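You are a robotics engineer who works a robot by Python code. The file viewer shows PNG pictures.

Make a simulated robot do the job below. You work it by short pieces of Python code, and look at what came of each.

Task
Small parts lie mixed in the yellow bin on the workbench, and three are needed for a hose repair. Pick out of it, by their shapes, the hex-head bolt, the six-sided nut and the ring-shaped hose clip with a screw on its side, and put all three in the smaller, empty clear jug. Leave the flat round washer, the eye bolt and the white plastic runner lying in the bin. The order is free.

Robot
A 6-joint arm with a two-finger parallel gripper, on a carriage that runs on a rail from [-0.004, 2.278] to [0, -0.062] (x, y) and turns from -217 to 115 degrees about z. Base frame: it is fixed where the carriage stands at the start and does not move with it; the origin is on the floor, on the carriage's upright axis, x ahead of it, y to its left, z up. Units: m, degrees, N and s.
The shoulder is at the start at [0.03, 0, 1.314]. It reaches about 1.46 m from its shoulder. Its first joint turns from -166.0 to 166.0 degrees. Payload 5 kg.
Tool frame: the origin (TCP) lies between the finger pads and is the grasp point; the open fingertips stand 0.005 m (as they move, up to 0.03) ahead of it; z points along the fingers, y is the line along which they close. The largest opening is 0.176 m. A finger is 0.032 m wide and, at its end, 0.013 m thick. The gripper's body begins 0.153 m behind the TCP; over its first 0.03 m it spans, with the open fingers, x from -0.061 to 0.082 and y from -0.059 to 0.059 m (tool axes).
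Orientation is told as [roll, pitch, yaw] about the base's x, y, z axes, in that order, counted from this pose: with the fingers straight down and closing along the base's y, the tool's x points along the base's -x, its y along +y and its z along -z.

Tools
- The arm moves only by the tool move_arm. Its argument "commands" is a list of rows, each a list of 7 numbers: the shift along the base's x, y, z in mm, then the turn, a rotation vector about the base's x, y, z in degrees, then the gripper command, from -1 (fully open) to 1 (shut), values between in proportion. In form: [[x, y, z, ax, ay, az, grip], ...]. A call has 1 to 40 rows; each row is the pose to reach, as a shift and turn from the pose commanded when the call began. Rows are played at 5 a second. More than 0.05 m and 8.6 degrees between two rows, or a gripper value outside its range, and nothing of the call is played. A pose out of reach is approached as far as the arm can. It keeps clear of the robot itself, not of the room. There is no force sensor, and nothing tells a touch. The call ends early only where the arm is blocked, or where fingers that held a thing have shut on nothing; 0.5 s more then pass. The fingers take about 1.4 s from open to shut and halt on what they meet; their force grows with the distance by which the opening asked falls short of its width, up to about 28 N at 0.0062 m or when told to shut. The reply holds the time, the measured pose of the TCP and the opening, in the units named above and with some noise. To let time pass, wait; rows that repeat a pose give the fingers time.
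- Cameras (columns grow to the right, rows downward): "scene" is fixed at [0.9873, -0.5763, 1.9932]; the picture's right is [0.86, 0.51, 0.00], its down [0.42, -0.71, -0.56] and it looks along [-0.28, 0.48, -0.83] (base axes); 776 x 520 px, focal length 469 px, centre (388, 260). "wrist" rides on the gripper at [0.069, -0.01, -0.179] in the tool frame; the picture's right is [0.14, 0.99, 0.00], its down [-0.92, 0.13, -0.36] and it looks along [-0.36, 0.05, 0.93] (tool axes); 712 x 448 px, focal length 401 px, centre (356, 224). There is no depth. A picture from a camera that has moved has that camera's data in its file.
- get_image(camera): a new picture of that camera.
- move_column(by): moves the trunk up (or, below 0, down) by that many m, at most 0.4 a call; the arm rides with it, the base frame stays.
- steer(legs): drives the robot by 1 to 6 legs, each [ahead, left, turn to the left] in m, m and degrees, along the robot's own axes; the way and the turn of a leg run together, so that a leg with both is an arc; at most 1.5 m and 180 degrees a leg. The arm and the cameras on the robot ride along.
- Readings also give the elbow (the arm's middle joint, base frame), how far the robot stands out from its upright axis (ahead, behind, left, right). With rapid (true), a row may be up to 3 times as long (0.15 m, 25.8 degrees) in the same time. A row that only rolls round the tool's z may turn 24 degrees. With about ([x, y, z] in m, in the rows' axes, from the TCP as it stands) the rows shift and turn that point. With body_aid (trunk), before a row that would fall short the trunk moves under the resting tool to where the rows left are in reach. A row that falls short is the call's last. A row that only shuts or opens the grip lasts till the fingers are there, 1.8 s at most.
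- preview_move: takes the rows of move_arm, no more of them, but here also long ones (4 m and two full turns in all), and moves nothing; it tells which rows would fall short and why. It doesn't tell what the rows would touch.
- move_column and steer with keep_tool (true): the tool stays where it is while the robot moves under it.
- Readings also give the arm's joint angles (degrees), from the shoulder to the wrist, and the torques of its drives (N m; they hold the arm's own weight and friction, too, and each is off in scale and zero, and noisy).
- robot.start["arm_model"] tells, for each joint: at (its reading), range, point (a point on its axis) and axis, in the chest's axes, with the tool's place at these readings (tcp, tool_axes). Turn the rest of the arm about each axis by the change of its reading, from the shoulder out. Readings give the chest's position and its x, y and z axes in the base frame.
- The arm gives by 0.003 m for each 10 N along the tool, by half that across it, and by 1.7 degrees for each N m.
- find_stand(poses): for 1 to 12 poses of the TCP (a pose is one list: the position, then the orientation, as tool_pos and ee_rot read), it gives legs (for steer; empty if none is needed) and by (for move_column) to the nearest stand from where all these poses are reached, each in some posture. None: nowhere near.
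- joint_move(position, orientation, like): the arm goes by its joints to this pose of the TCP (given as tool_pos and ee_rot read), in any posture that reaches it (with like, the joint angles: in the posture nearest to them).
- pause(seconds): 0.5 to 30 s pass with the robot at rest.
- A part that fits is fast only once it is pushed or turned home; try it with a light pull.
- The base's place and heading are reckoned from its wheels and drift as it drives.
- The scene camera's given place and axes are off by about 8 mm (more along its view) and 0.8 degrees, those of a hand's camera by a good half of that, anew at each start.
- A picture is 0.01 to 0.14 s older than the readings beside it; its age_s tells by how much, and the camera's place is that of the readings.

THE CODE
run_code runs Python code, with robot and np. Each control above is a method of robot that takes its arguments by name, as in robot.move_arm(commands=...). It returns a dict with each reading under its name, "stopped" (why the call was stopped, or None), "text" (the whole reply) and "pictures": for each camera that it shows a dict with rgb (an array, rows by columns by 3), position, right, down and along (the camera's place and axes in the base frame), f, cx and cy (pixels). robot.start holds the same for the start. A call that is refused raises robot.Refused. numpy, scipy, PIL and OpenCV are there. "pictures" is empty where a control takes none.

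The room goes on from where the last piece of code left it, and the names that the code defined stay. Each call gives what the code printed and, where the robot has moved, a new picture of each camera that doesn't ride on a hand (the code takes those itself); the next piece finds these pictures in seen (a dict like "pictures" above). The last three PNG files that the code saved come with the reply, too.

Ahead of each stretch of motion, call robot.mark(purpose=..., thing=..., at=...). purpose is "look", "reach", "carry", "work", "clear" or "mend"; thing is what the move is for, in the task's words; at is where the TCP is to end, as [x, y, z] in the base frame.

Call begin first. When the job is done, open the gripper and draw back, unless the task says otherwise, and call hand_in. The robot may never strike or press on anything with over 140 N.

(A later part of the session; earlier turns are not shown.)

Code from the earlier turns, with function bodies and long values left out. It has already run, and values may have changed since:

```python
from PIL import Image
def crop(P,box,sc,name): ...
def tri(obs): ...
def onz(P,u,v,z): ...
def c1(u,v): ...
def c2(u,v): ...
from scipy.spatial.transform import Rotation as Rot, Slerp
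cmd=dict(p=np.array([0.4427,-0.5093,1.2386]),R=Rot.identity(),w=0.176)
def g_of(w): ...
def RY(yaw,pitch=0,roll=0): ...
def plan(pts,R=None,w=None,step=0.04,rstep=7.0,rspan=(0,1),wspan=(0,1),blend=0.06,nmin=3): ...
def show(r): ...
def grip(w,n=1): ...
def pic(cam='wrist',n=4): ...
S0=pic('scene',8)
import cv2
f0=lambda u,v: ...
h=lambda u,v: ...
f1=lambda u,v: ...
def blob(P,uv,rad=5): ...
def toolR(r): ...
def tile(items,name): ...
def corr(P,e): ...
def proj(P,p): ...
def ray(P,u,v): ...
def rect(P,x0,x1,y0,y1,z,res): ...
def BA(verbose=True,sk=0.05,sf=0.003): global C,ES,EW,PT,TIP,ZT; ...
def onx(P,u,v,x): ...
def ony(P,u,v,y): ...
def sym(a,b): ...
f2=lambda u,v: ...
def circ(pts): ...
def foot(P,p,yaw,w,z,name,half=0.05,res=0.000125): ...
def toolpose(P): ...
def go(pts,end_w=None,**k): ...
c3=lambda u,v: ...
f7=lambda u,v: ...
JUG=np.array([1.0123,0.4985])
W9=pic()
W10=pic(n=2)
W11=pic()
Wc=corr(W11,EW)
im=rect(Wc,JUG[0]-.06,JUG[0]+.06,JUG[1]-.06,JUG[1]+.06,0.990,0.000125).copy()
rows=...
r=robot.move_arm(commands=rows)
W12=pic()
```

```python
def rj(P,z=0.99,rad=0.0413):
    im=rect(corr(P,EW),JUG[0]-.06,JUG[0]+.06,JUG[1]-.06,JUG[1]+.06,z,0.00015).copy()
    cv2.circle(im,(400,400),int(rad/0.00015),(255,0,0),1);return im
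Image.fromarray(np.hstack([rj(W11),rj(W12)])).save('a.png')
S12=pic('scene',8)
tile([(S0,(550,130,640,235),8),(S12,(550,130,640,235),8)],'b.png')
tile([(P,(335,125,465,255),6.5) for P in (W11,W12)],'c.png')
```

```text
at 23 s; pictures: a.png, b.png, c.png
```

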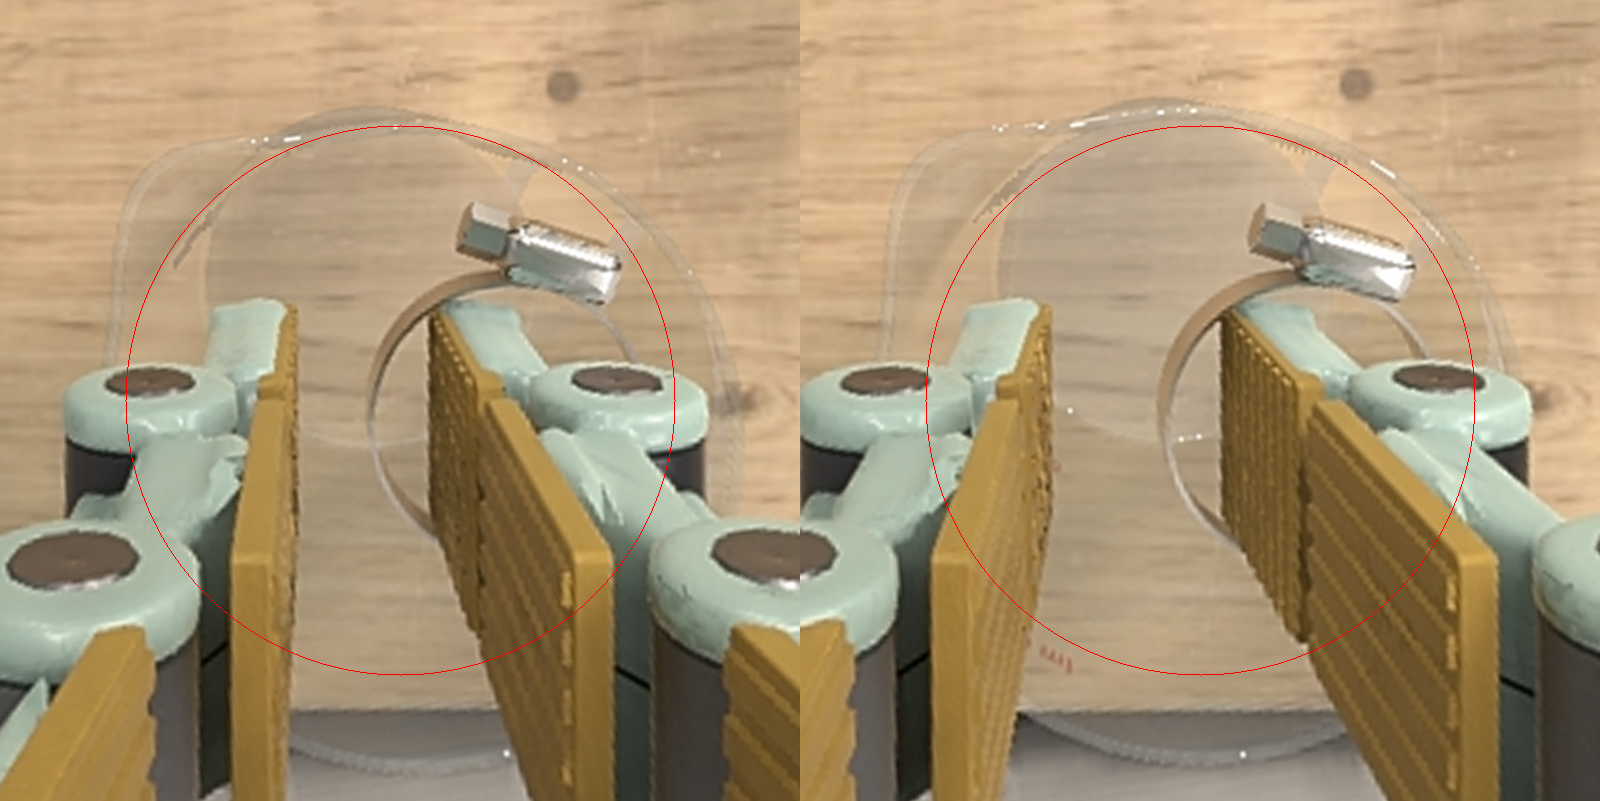

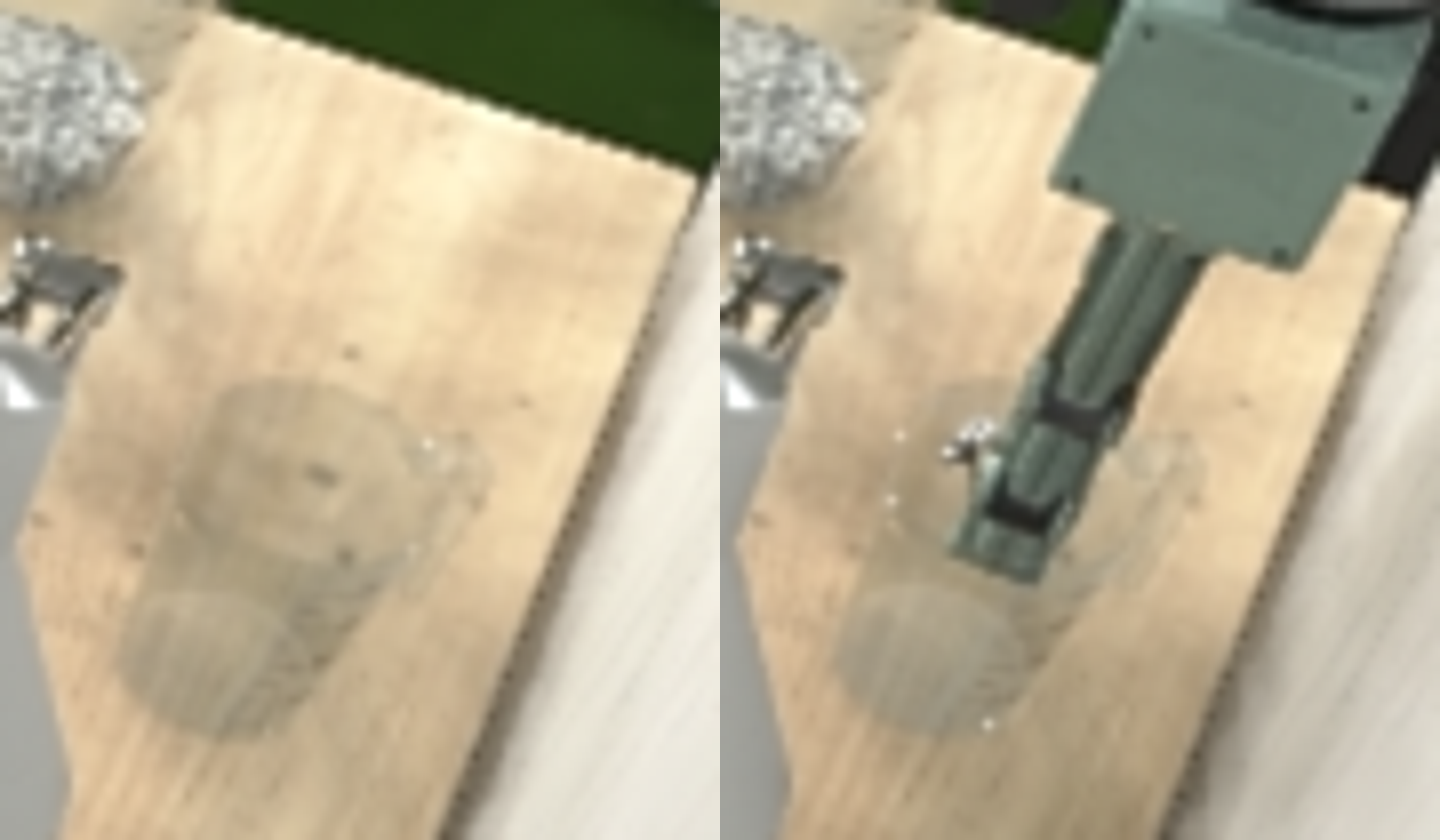

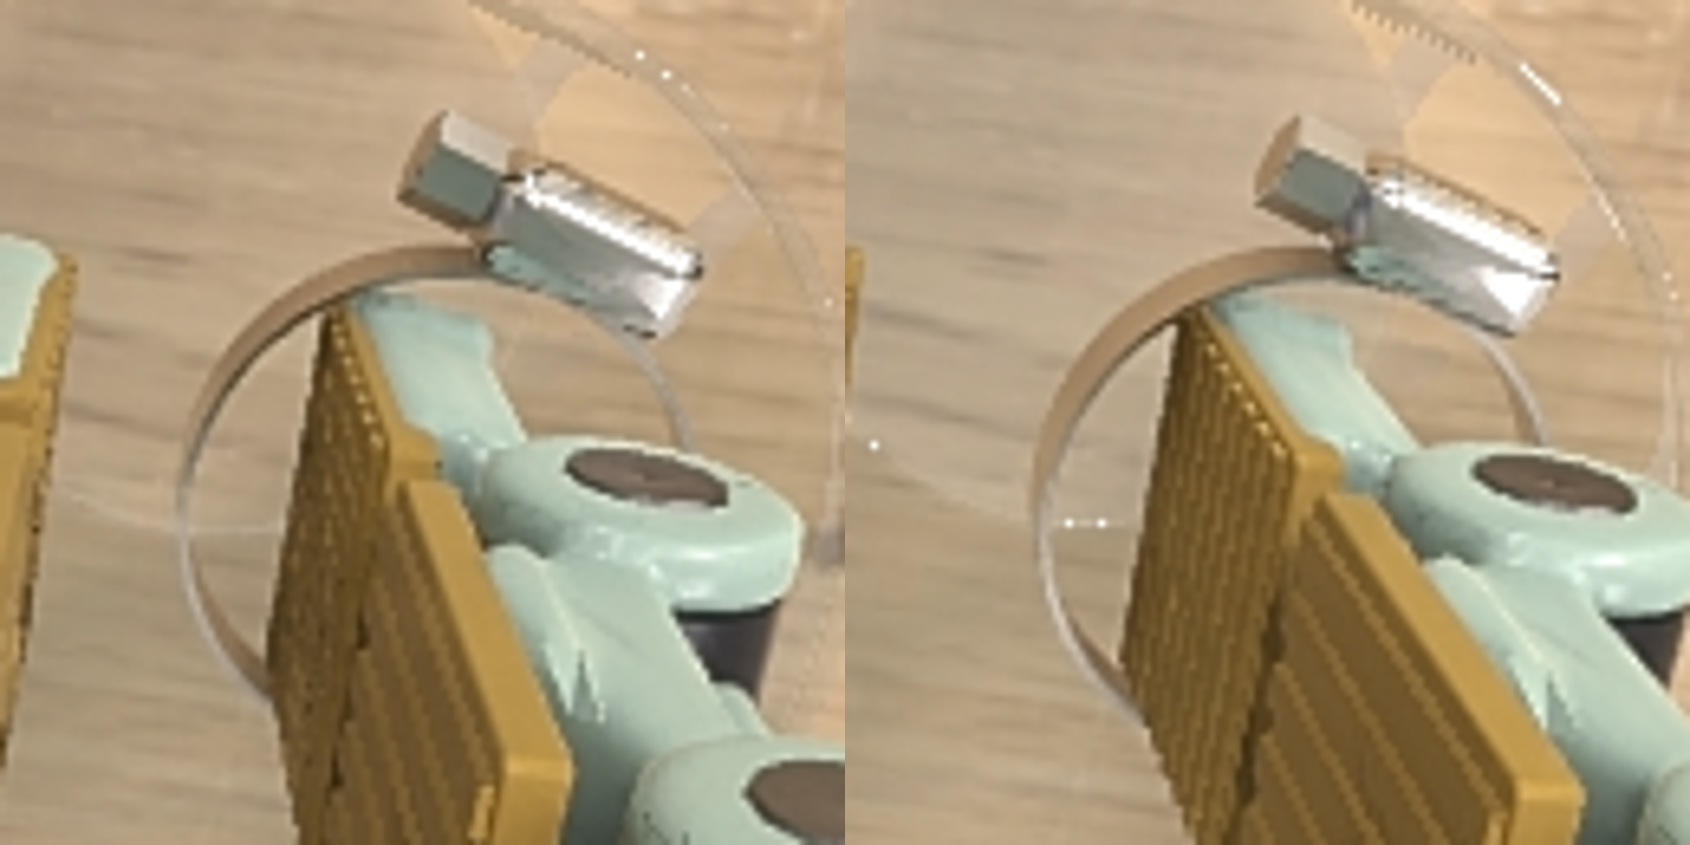

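```python
robot.mark(purpose='mend',thing='hose clip',at=[1.0143,0.4955,1.016])
rows=[[0,2,0,0,0,0,g_of(0.042)],[0,3.5,0,0,0,0,g_of(0.048)],[0,4.5,-0.5,0,0,0,g_of(0.054)],[0,5,-1,0,0,0,g_of(0.060)]]
r=robot.move_arm(commands=rows);show(r);cmd['p']=cmd['p']+[0,0.005,-0.001];cmd['w']=0.06
W13=pic();S13=pic('scene',6)
tile([(W12,(240,80,500,340),3.2),(W13,(240,80,500,340),3.2)],'b.png')
tile([(S0,(550,130,640,235),8),(S13,(550,130,640,235),8)],'a.png')
```

```text
{'stopped': None, 'clock': 23.6, 'tool_pos': [1.0145, 0.4956, 1.0151], 'ee_rot': [-0.2, -0.1, 0.1], 'grip_width': 0.0635, 'joint angles': [-26.8, 74.9, 0.0, 31.7, -0.3, 73.5, 26.8], 'joint torques': [0.75, -86.04, 1.54, -24.0, 0.32, 0.27, 0.02]}
at 24 s; pictures: scene, b.png, a.png
```

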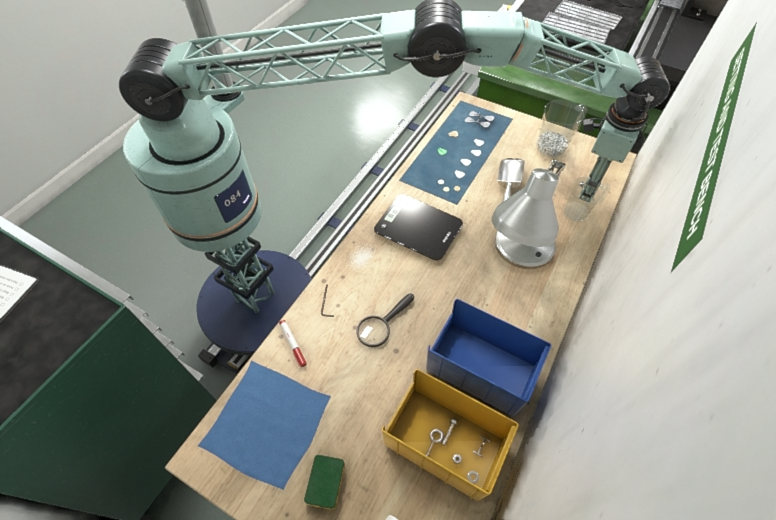

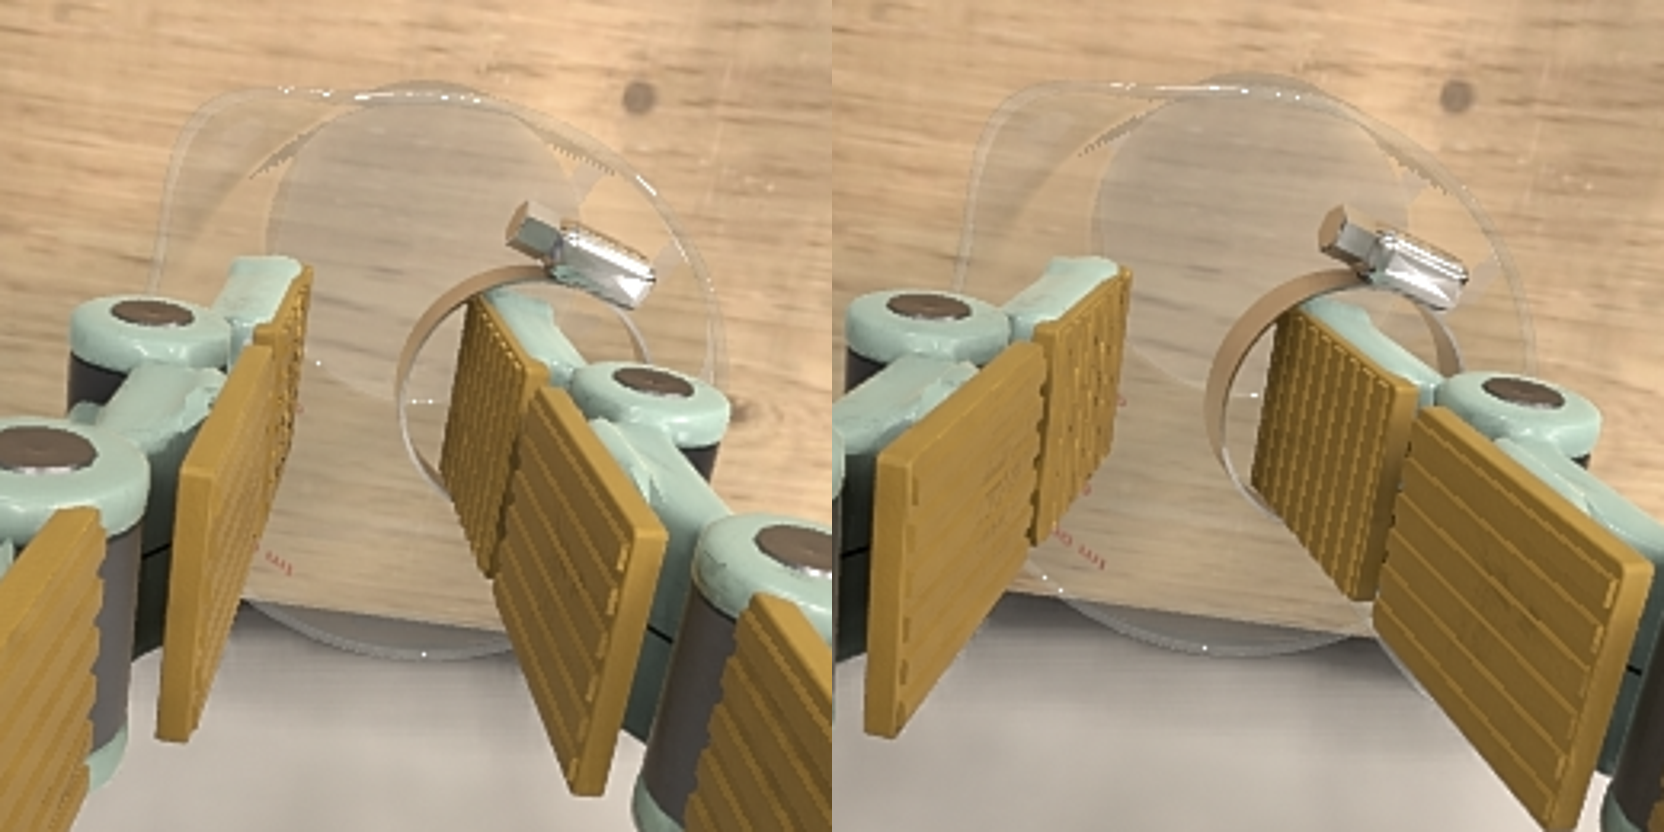

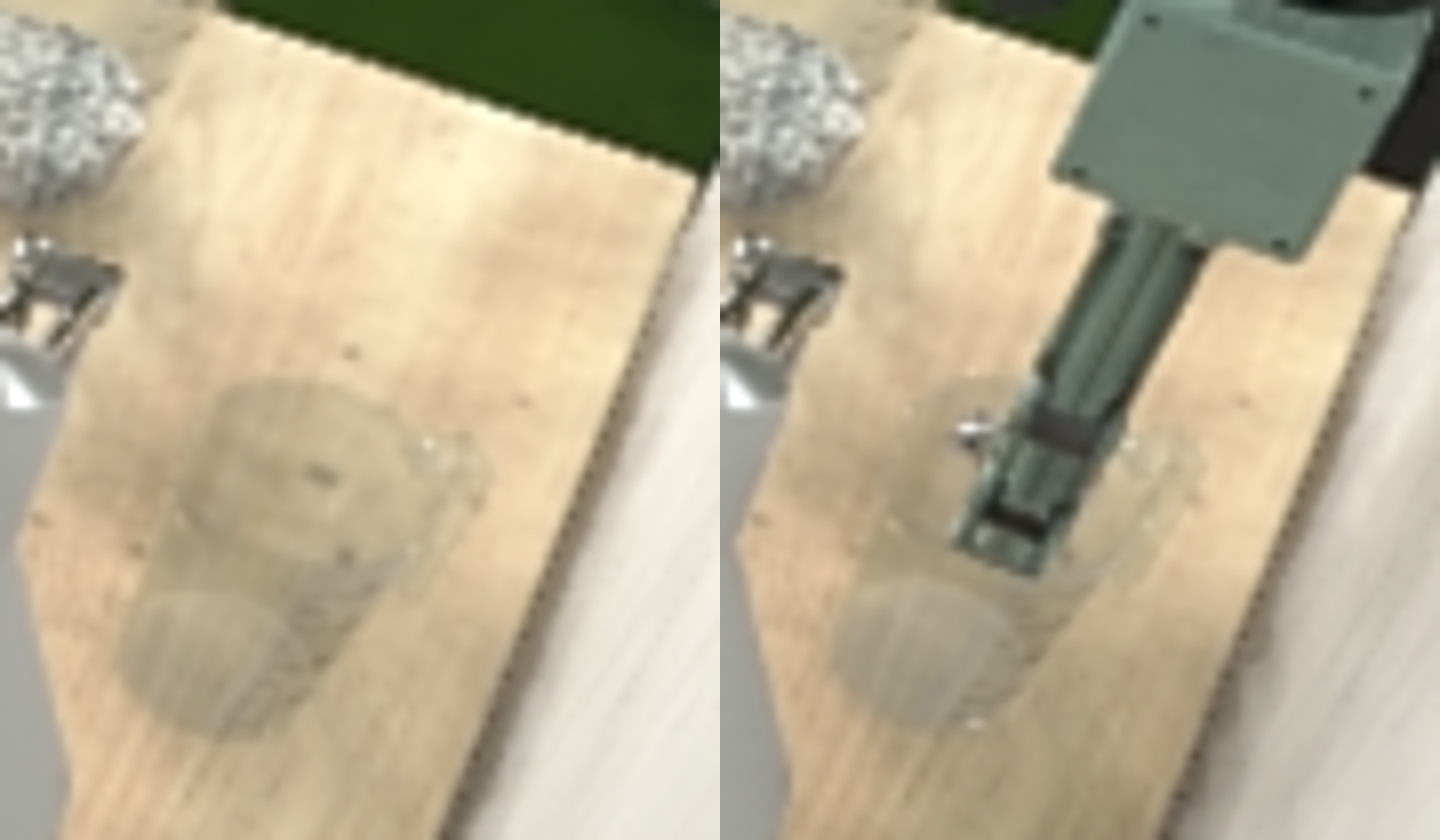

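```python
W13b=pic()
robot.mark(purpose='mend',thing='hose clip',at=[1.0143,0.4935,1.016])
rows=[[0,0,0,0,0,0,g_of(0.052)],[0,-0.5,0,0,0,0,g_of(0.043)],[0,-1,0,0,0,0,g_of(0.034)],[0,-1.5,0.5,0,0,0,g_of(0.026)],[0,-2,1,0,0,0,g_of(0.018)]]
r=robot.move_arm(commands=rows);show(r);cmd['p']=cmd['p']+[0,-0.002,0.001];cmd['w']=0.018
W14=pic();S14=pic('scene',6)
tile([(W11,(240,80,500,340),3.2),(W14,(240,80,500,340),3.2)],'b.png')
tile([(S0,(550,130,640,235),8),(S14,(550,130,640,235),8)],'a.png')
tile([(P,(335,125,465,255),4.5) for P in (W11,W13b,W14)],'c.png')
```

```text
{'stopped': None, 'clock': 25.9, 'tool_pos': [1.0144, 0.4943, 1.0149], 'ee_rot': [0.3, -0.1, 0.1], 'grip_width': 0.0176, 'joint angles': [-26.6, 74.4, 0.0, 32.9, 0.2, 72.5, 26.4], 'joint torques': [2.69, -88.38, -0.34, -23.44, 0.09, 0.09, 0.01]}
at 26 s; pictures: scene, b.png, a.png, c.png
```

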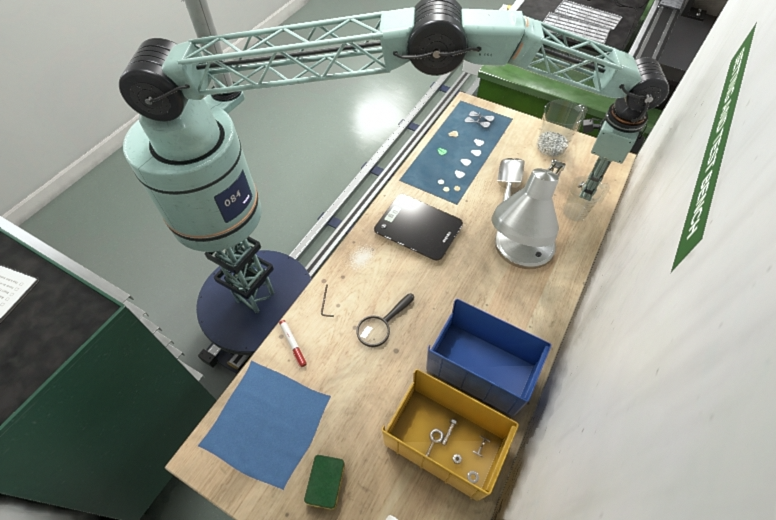

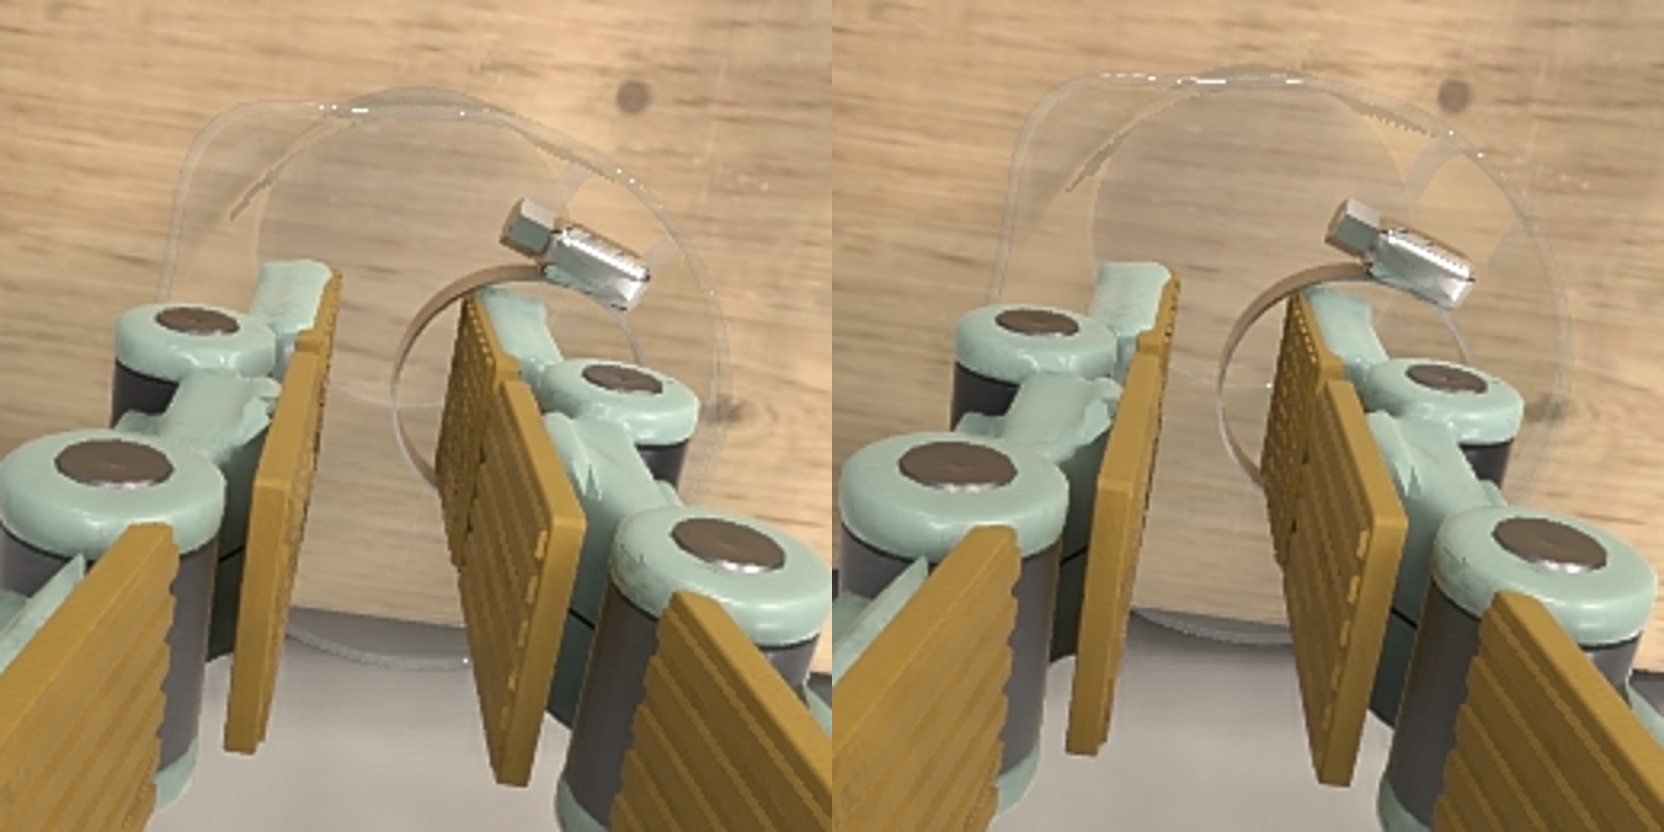

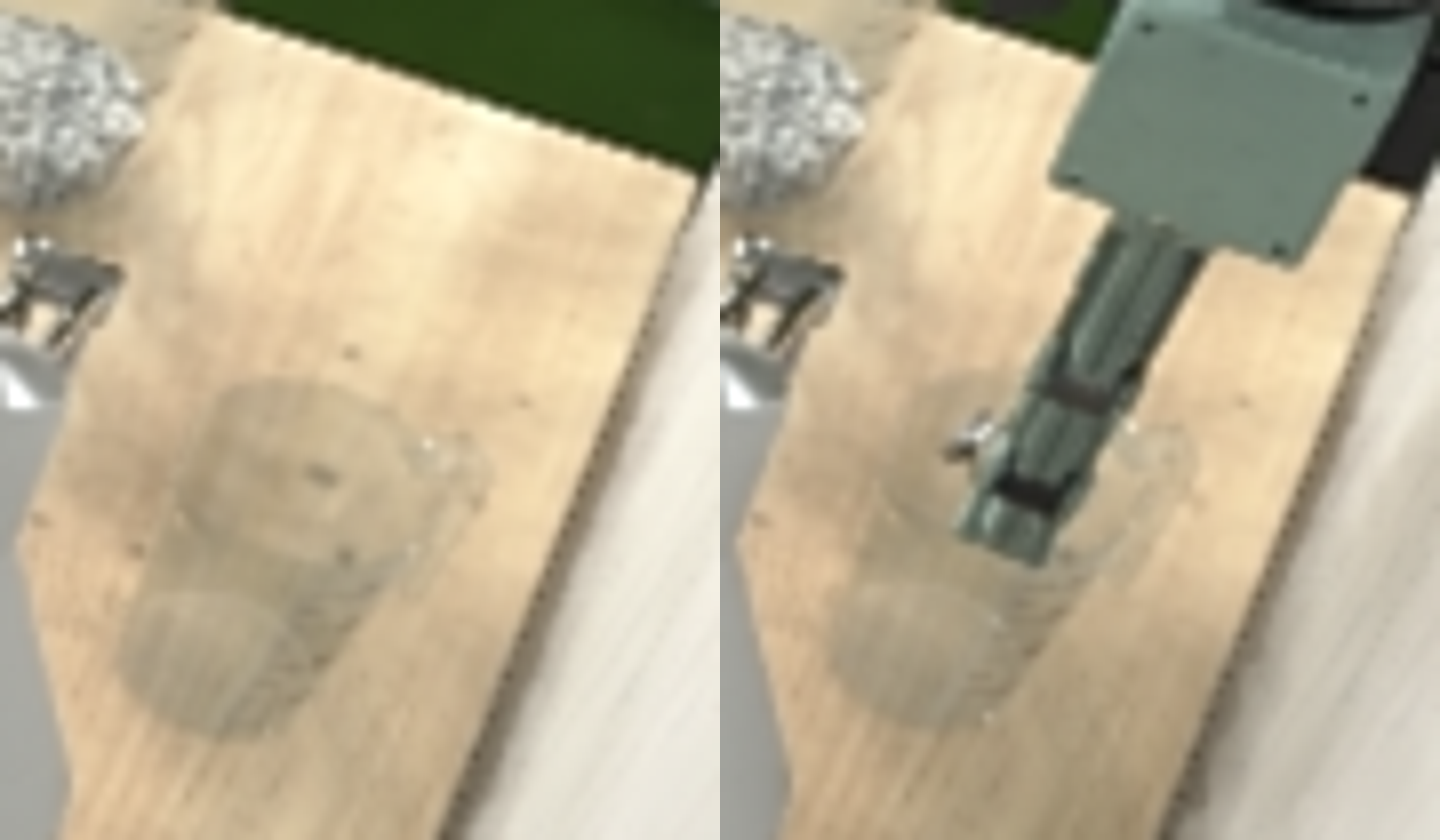

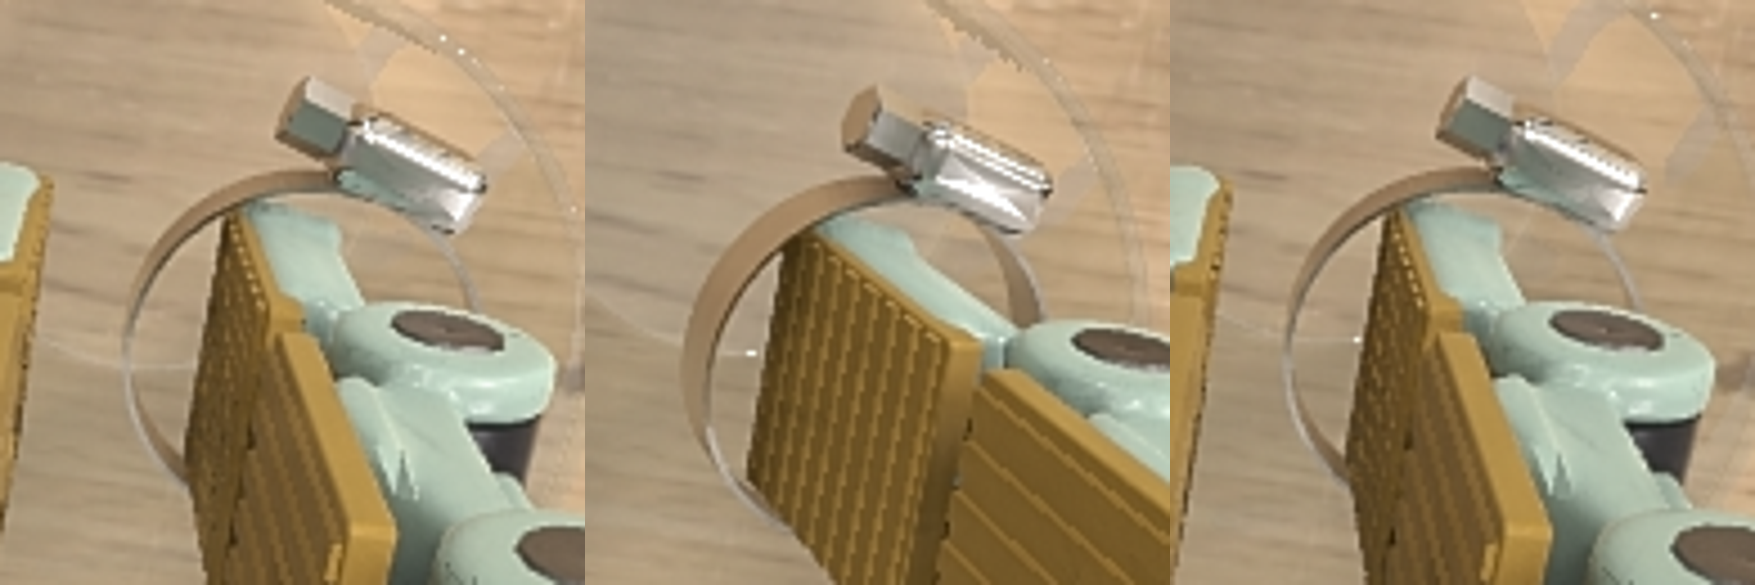

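```python
robot.mark(purpose='mend',thing='hose clip',at=[0.90,0.515,0.9365])
kw=dict(R=RY(0,0,-22),w=0.024,rspan=(0.45,0.9),wspan=(0.3,0.6),step=0.03,blend=0.035)
pts=[[1.0135,0.4935,1.085],[0.90,0.515,1.085],[0.90,0.515,0.953]]
rows,new=plan(pts,**kw)
for z in (0.949,0.945,0.9415,0.9385,0.9365): rows.append([*map(float,(np.array([0.90,0.515,z])-cmd['p'])*1000)]+rows[-1][3:])
new['p']=np.array([0.90,0.515,0.9365])
pv=robot.preview_move(commands=rows);print(len(rows),pv['text'])
```

```text
18 every row is in reach
at 26 s; pictures: scene
```

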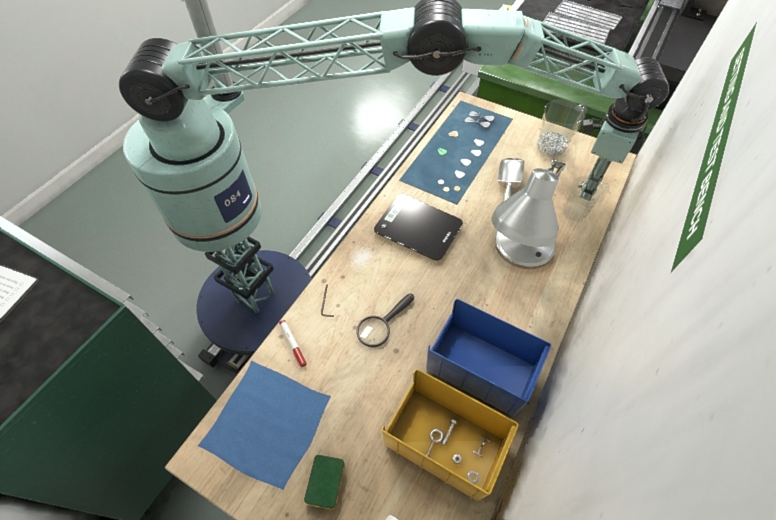

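```python
robot.mark(purpose='mend',thing='hose clip',at=[0.90,0.515,0.9365])
r=robot.move_arm(commands=rows);show(r);cmd.update(new)
W15=pic();S15=pic('scene',6);print(toolpose(W15))
tile([(W14,(240,80,500,340),3.2),(W15,(240,80,500,340),3.2)],'b.png')
crop(W15,(0,0,712,448),2,'a.png')
```

```text
{'stopped': None, 'clock': 29.9, 'tool_pos': [0.9001, 0.5155, 0.9374], 'ee_rot': [-22.1, 0.1, 0.0], 'grip_width': 0.0235, 'joint angles': [-36.3, 76.4, 0.0, 41.1, -18.0, 76.7, 42.7], 'joint torques': [1.85, -84.31, 1.51, -21.39, -0.6, 0.52, 0.18]}
(array([0.8992, 0.5166, 0.9378]), array([-21.9917,   0.155 ,  -0.0571]))
at 30 s; pictures: scene, b.png, a.png
```

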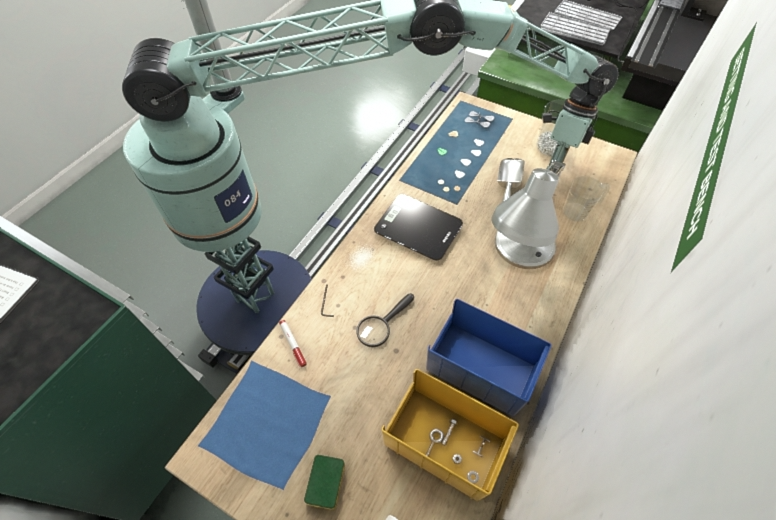

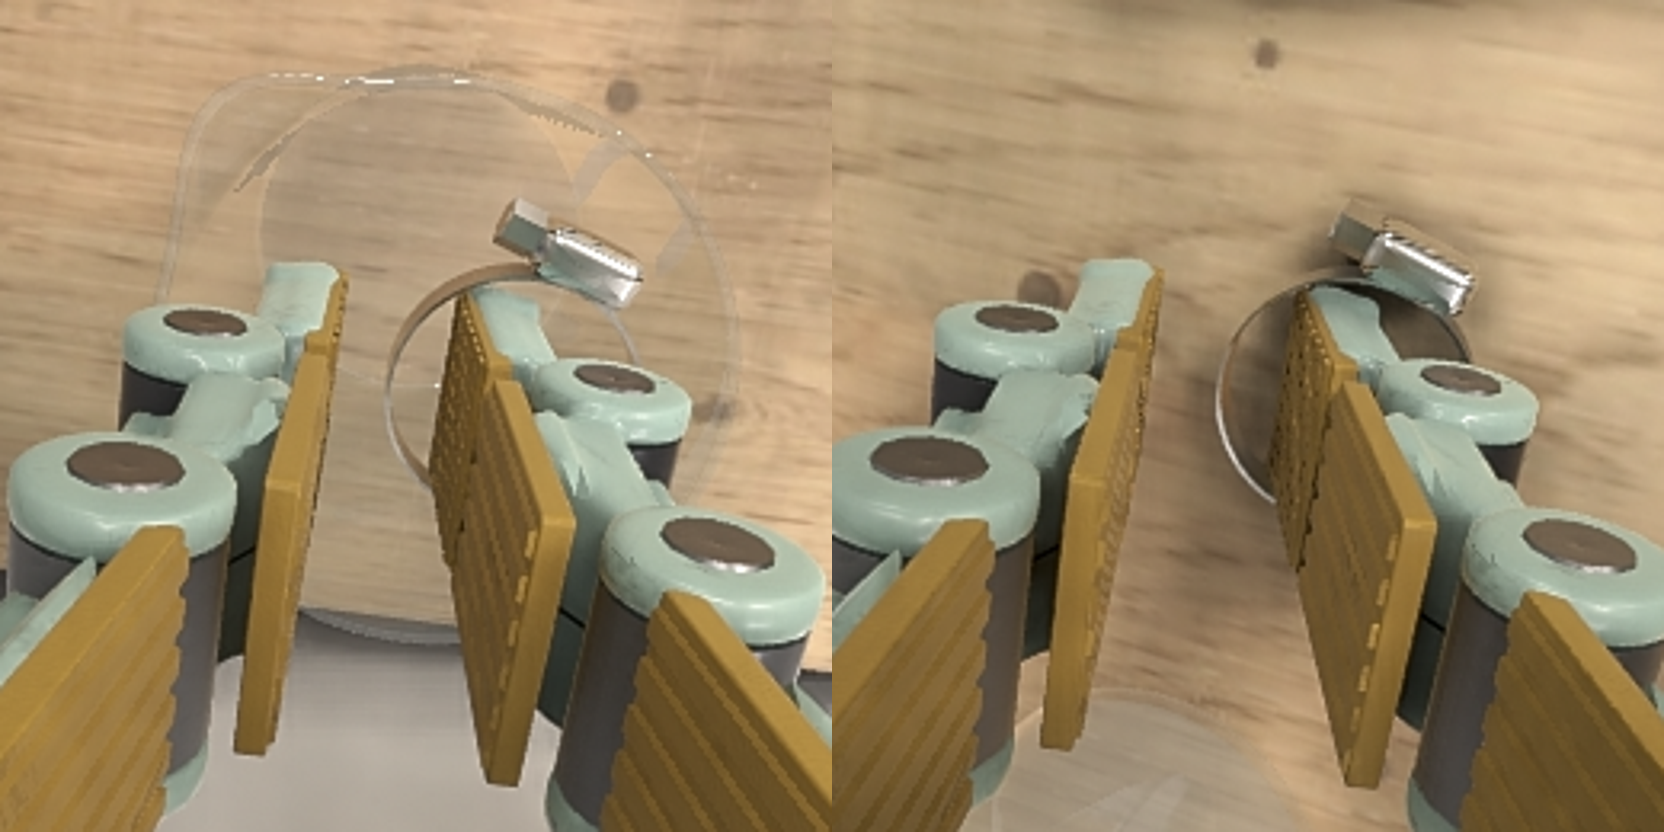

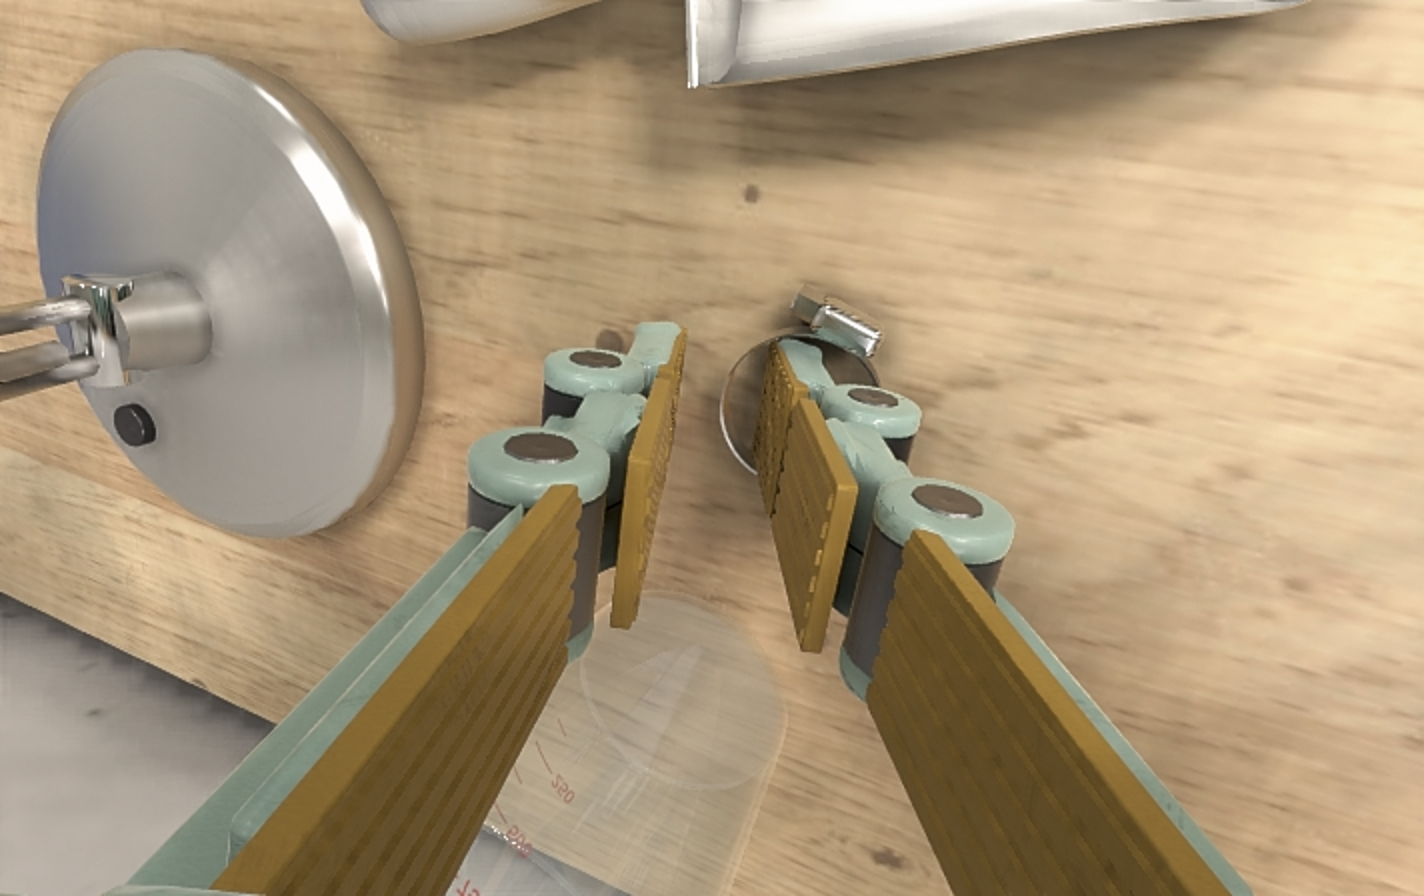

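```python
crop(W15,(340,130,460,250),9,'a.png')
Wc=corr(W15,EW)
foot(Wc,[0.90,0.525],0,0.056,0.908,'b.png')
p,e=toolpose(W15);R=Rot.from_euler('xyz',e,degrees=True).as_matrix()
for y in (0.0118,0.0248): print(p+R@[0,y,-0.0308])
```

```text
[0.8991 0.516  0.9048]
[0.8991 0.5281 0.8999]
at 30 s; pictures: a.png, b.png
```

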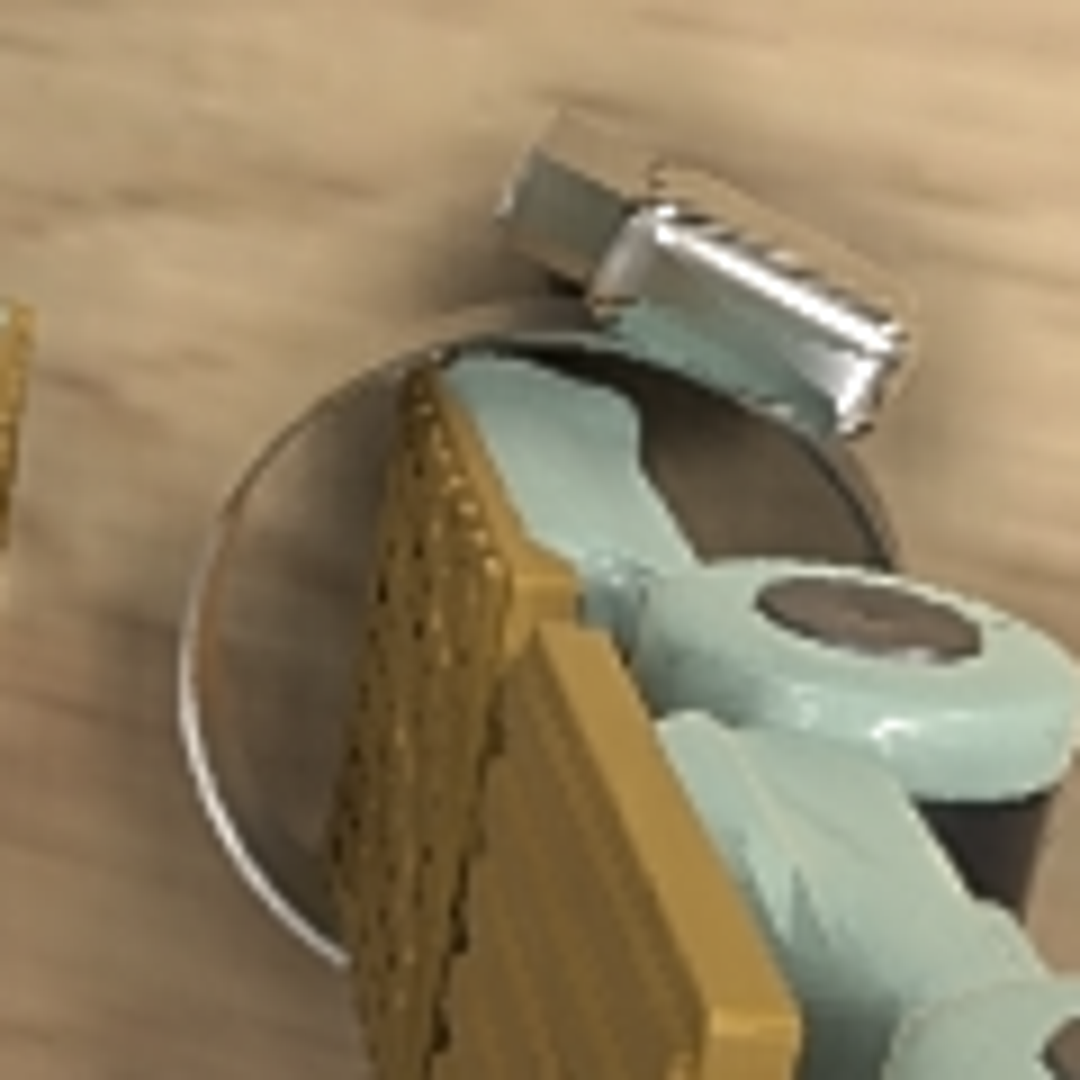

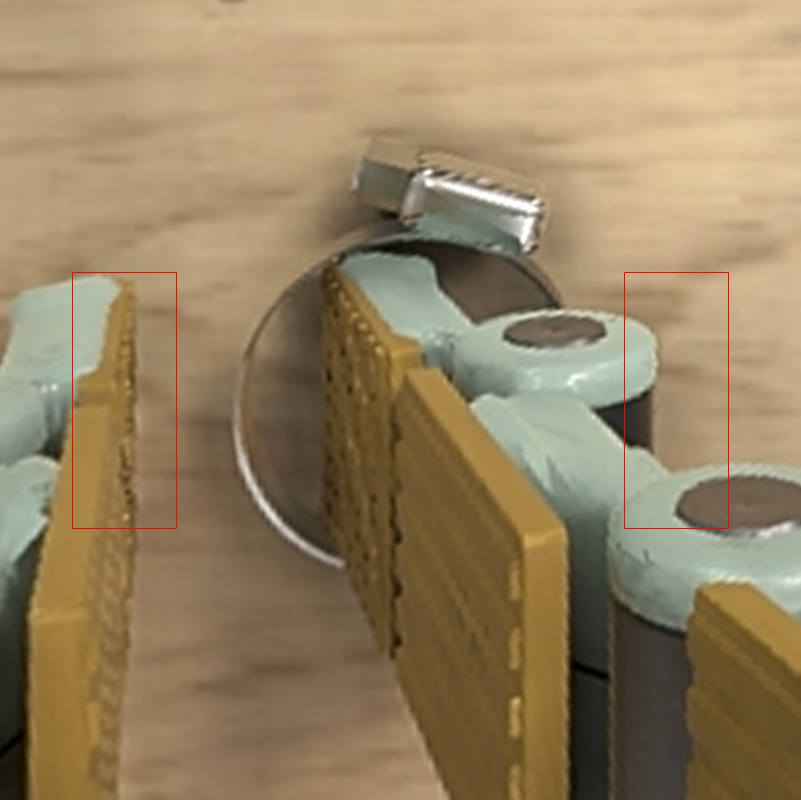

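```python
robot.mark(purpose='mend',thing='hose clip',at=[0.9005,0.5255,0.932])
rows=[[0,2,4,0,0,0,g_of(0.024)],[0,4.5,12,1,0,0,g_of(0.024)],[0,7,19,5,0,0,g_of(0.024)],[0,9,22,12,0,0,g_of(0.036)],[0.5,10,21,18,0,0,g_of(0.049)],[0.5,10,17,22,0,0,g_of(0.058)]]
r=robot.move_arm(commands=rows);show(r);cmd.update(p=cmd['p']+np.array(rows[-1][:3])/1000,R=RY(0),w=0.058)
W16=pic();print(toolpose(W16),cmd['p'])
crop(W16,(0,0,712,448),2,'a.png');foot(corr(W16,EW),[0.9005,0.5255],0,0.058,0.909,'b.png')
```

```text
{'stopped': None, 'clock': 31.5, 'tool_pos': [0.9002, 0.5274, 0.9524], 'ee_rot': [-0.4, 0.0, 0.2], 'grip_width': 0.0573, 'joint angles': [-31.3, 66.6, 0.0, 60.0, -0.3, 53.6, 31.3], 'joint torques': [1.23, -82.58, -0.04, -22.45, -0.12, 0.43, -0.03]}
(array([0.9001, 0.5263, 0.9539]), array([-0.3363,  0.0999,  0.3718])) [0.9005 0.525  0.9535]
at 32 s; pictures: scene, a.png, b.png
```

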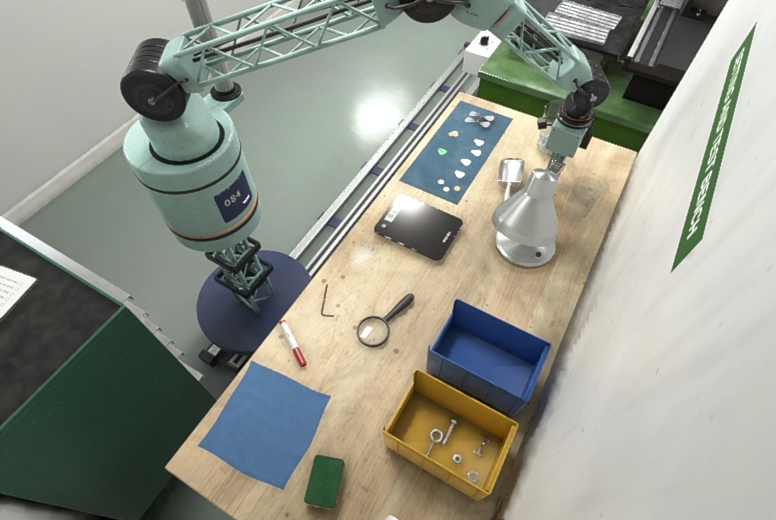

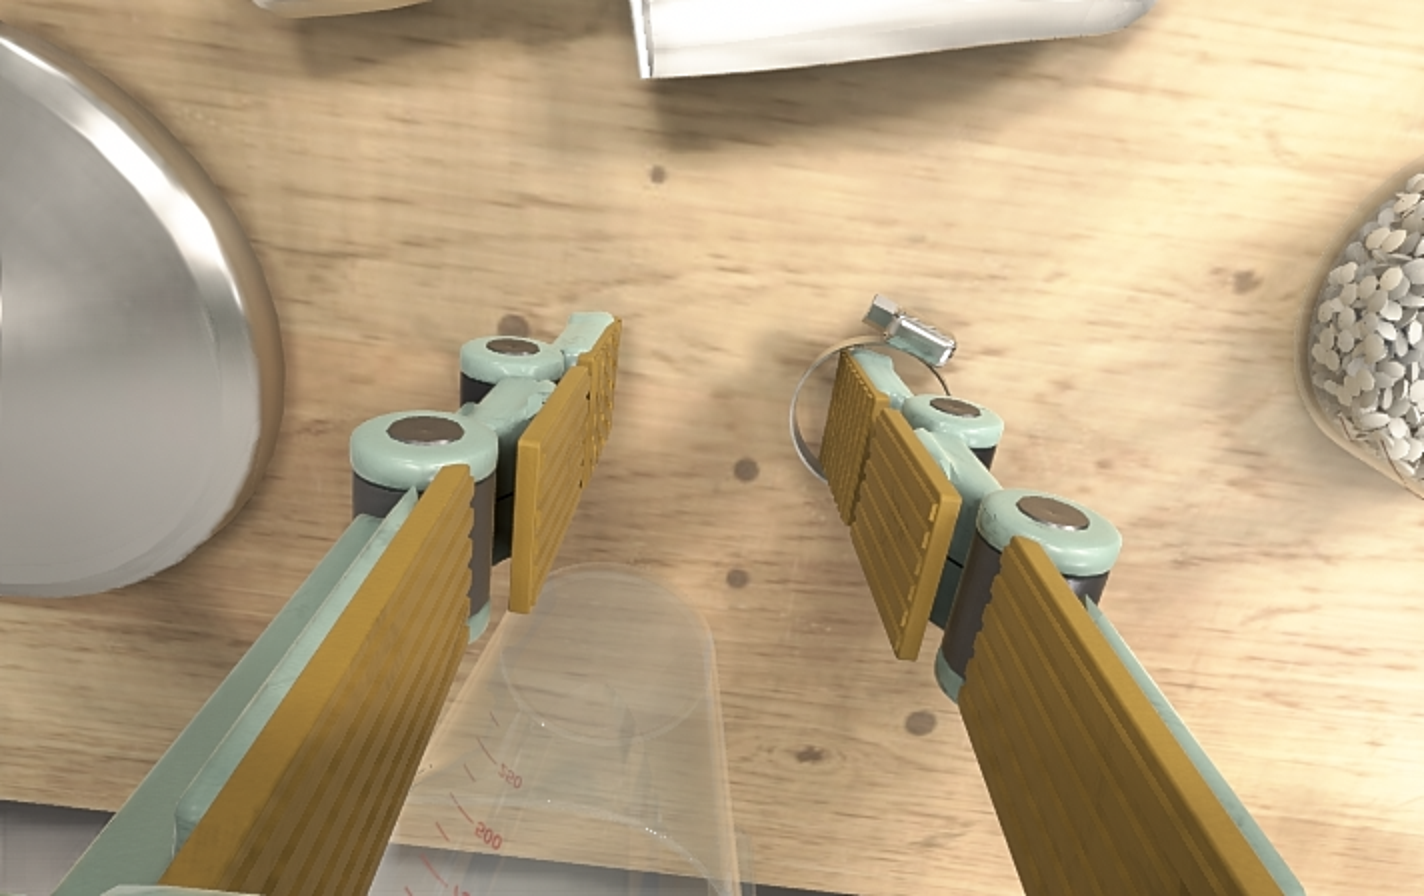

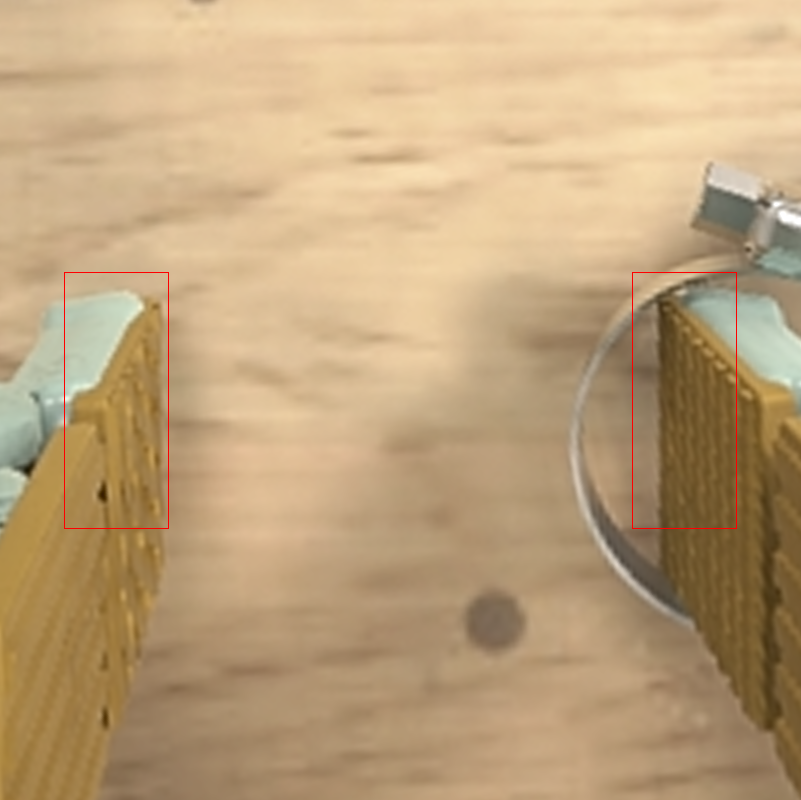

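```python
robot.mark(purpose='mend',thing='hose clip',at=[0.9005,0.533,0.931])
g=g_of(0.058)
rows=[[0,0,-7,0,0,0,g],[0,0.5,-13,0,0,0,g],[0,3,-16.5,0,0,0,g],[0,6,-19.5,0,0,0,g],[0,8,-22,0,0,0,g]]
r=robot.move_arm(commands=rows);show(r);cmd.update(p=cmd['p']+np.array(rows[-1][:3])/1000)
W17=pic();print(toolpose(W17),cmd['p'])
tile([(P,(380,135,500,255),6.5) for P in (W16,W17)],'a.png');foot(corr(W17,EW),[0.9005,0.57],0,0.058,0.909,'b.png')
```

```text
{'stopped': None, 'clock': 33.1, 'tool_pos': [0.8999, 0.5332, 0.931], 'ee_rot': [-0.2, 0.2, 0.1], 'grip_width': 0.0573, 'joint angles': [-31.5, 68.3, 0.0, 58.9, -0.1, 53.2, 31.4], 'joint torques': [1.41, -83.2, 0.27, -20.59, -0.13, 0.05, 0.16]}
(array([0.9019, 0.534 , 0.9322]), array([-0.2211,  0.3126,  0.2358])) [0.9005 0.533  0.9315]
at 33 s; pictures: scene, a.png, b.png
```

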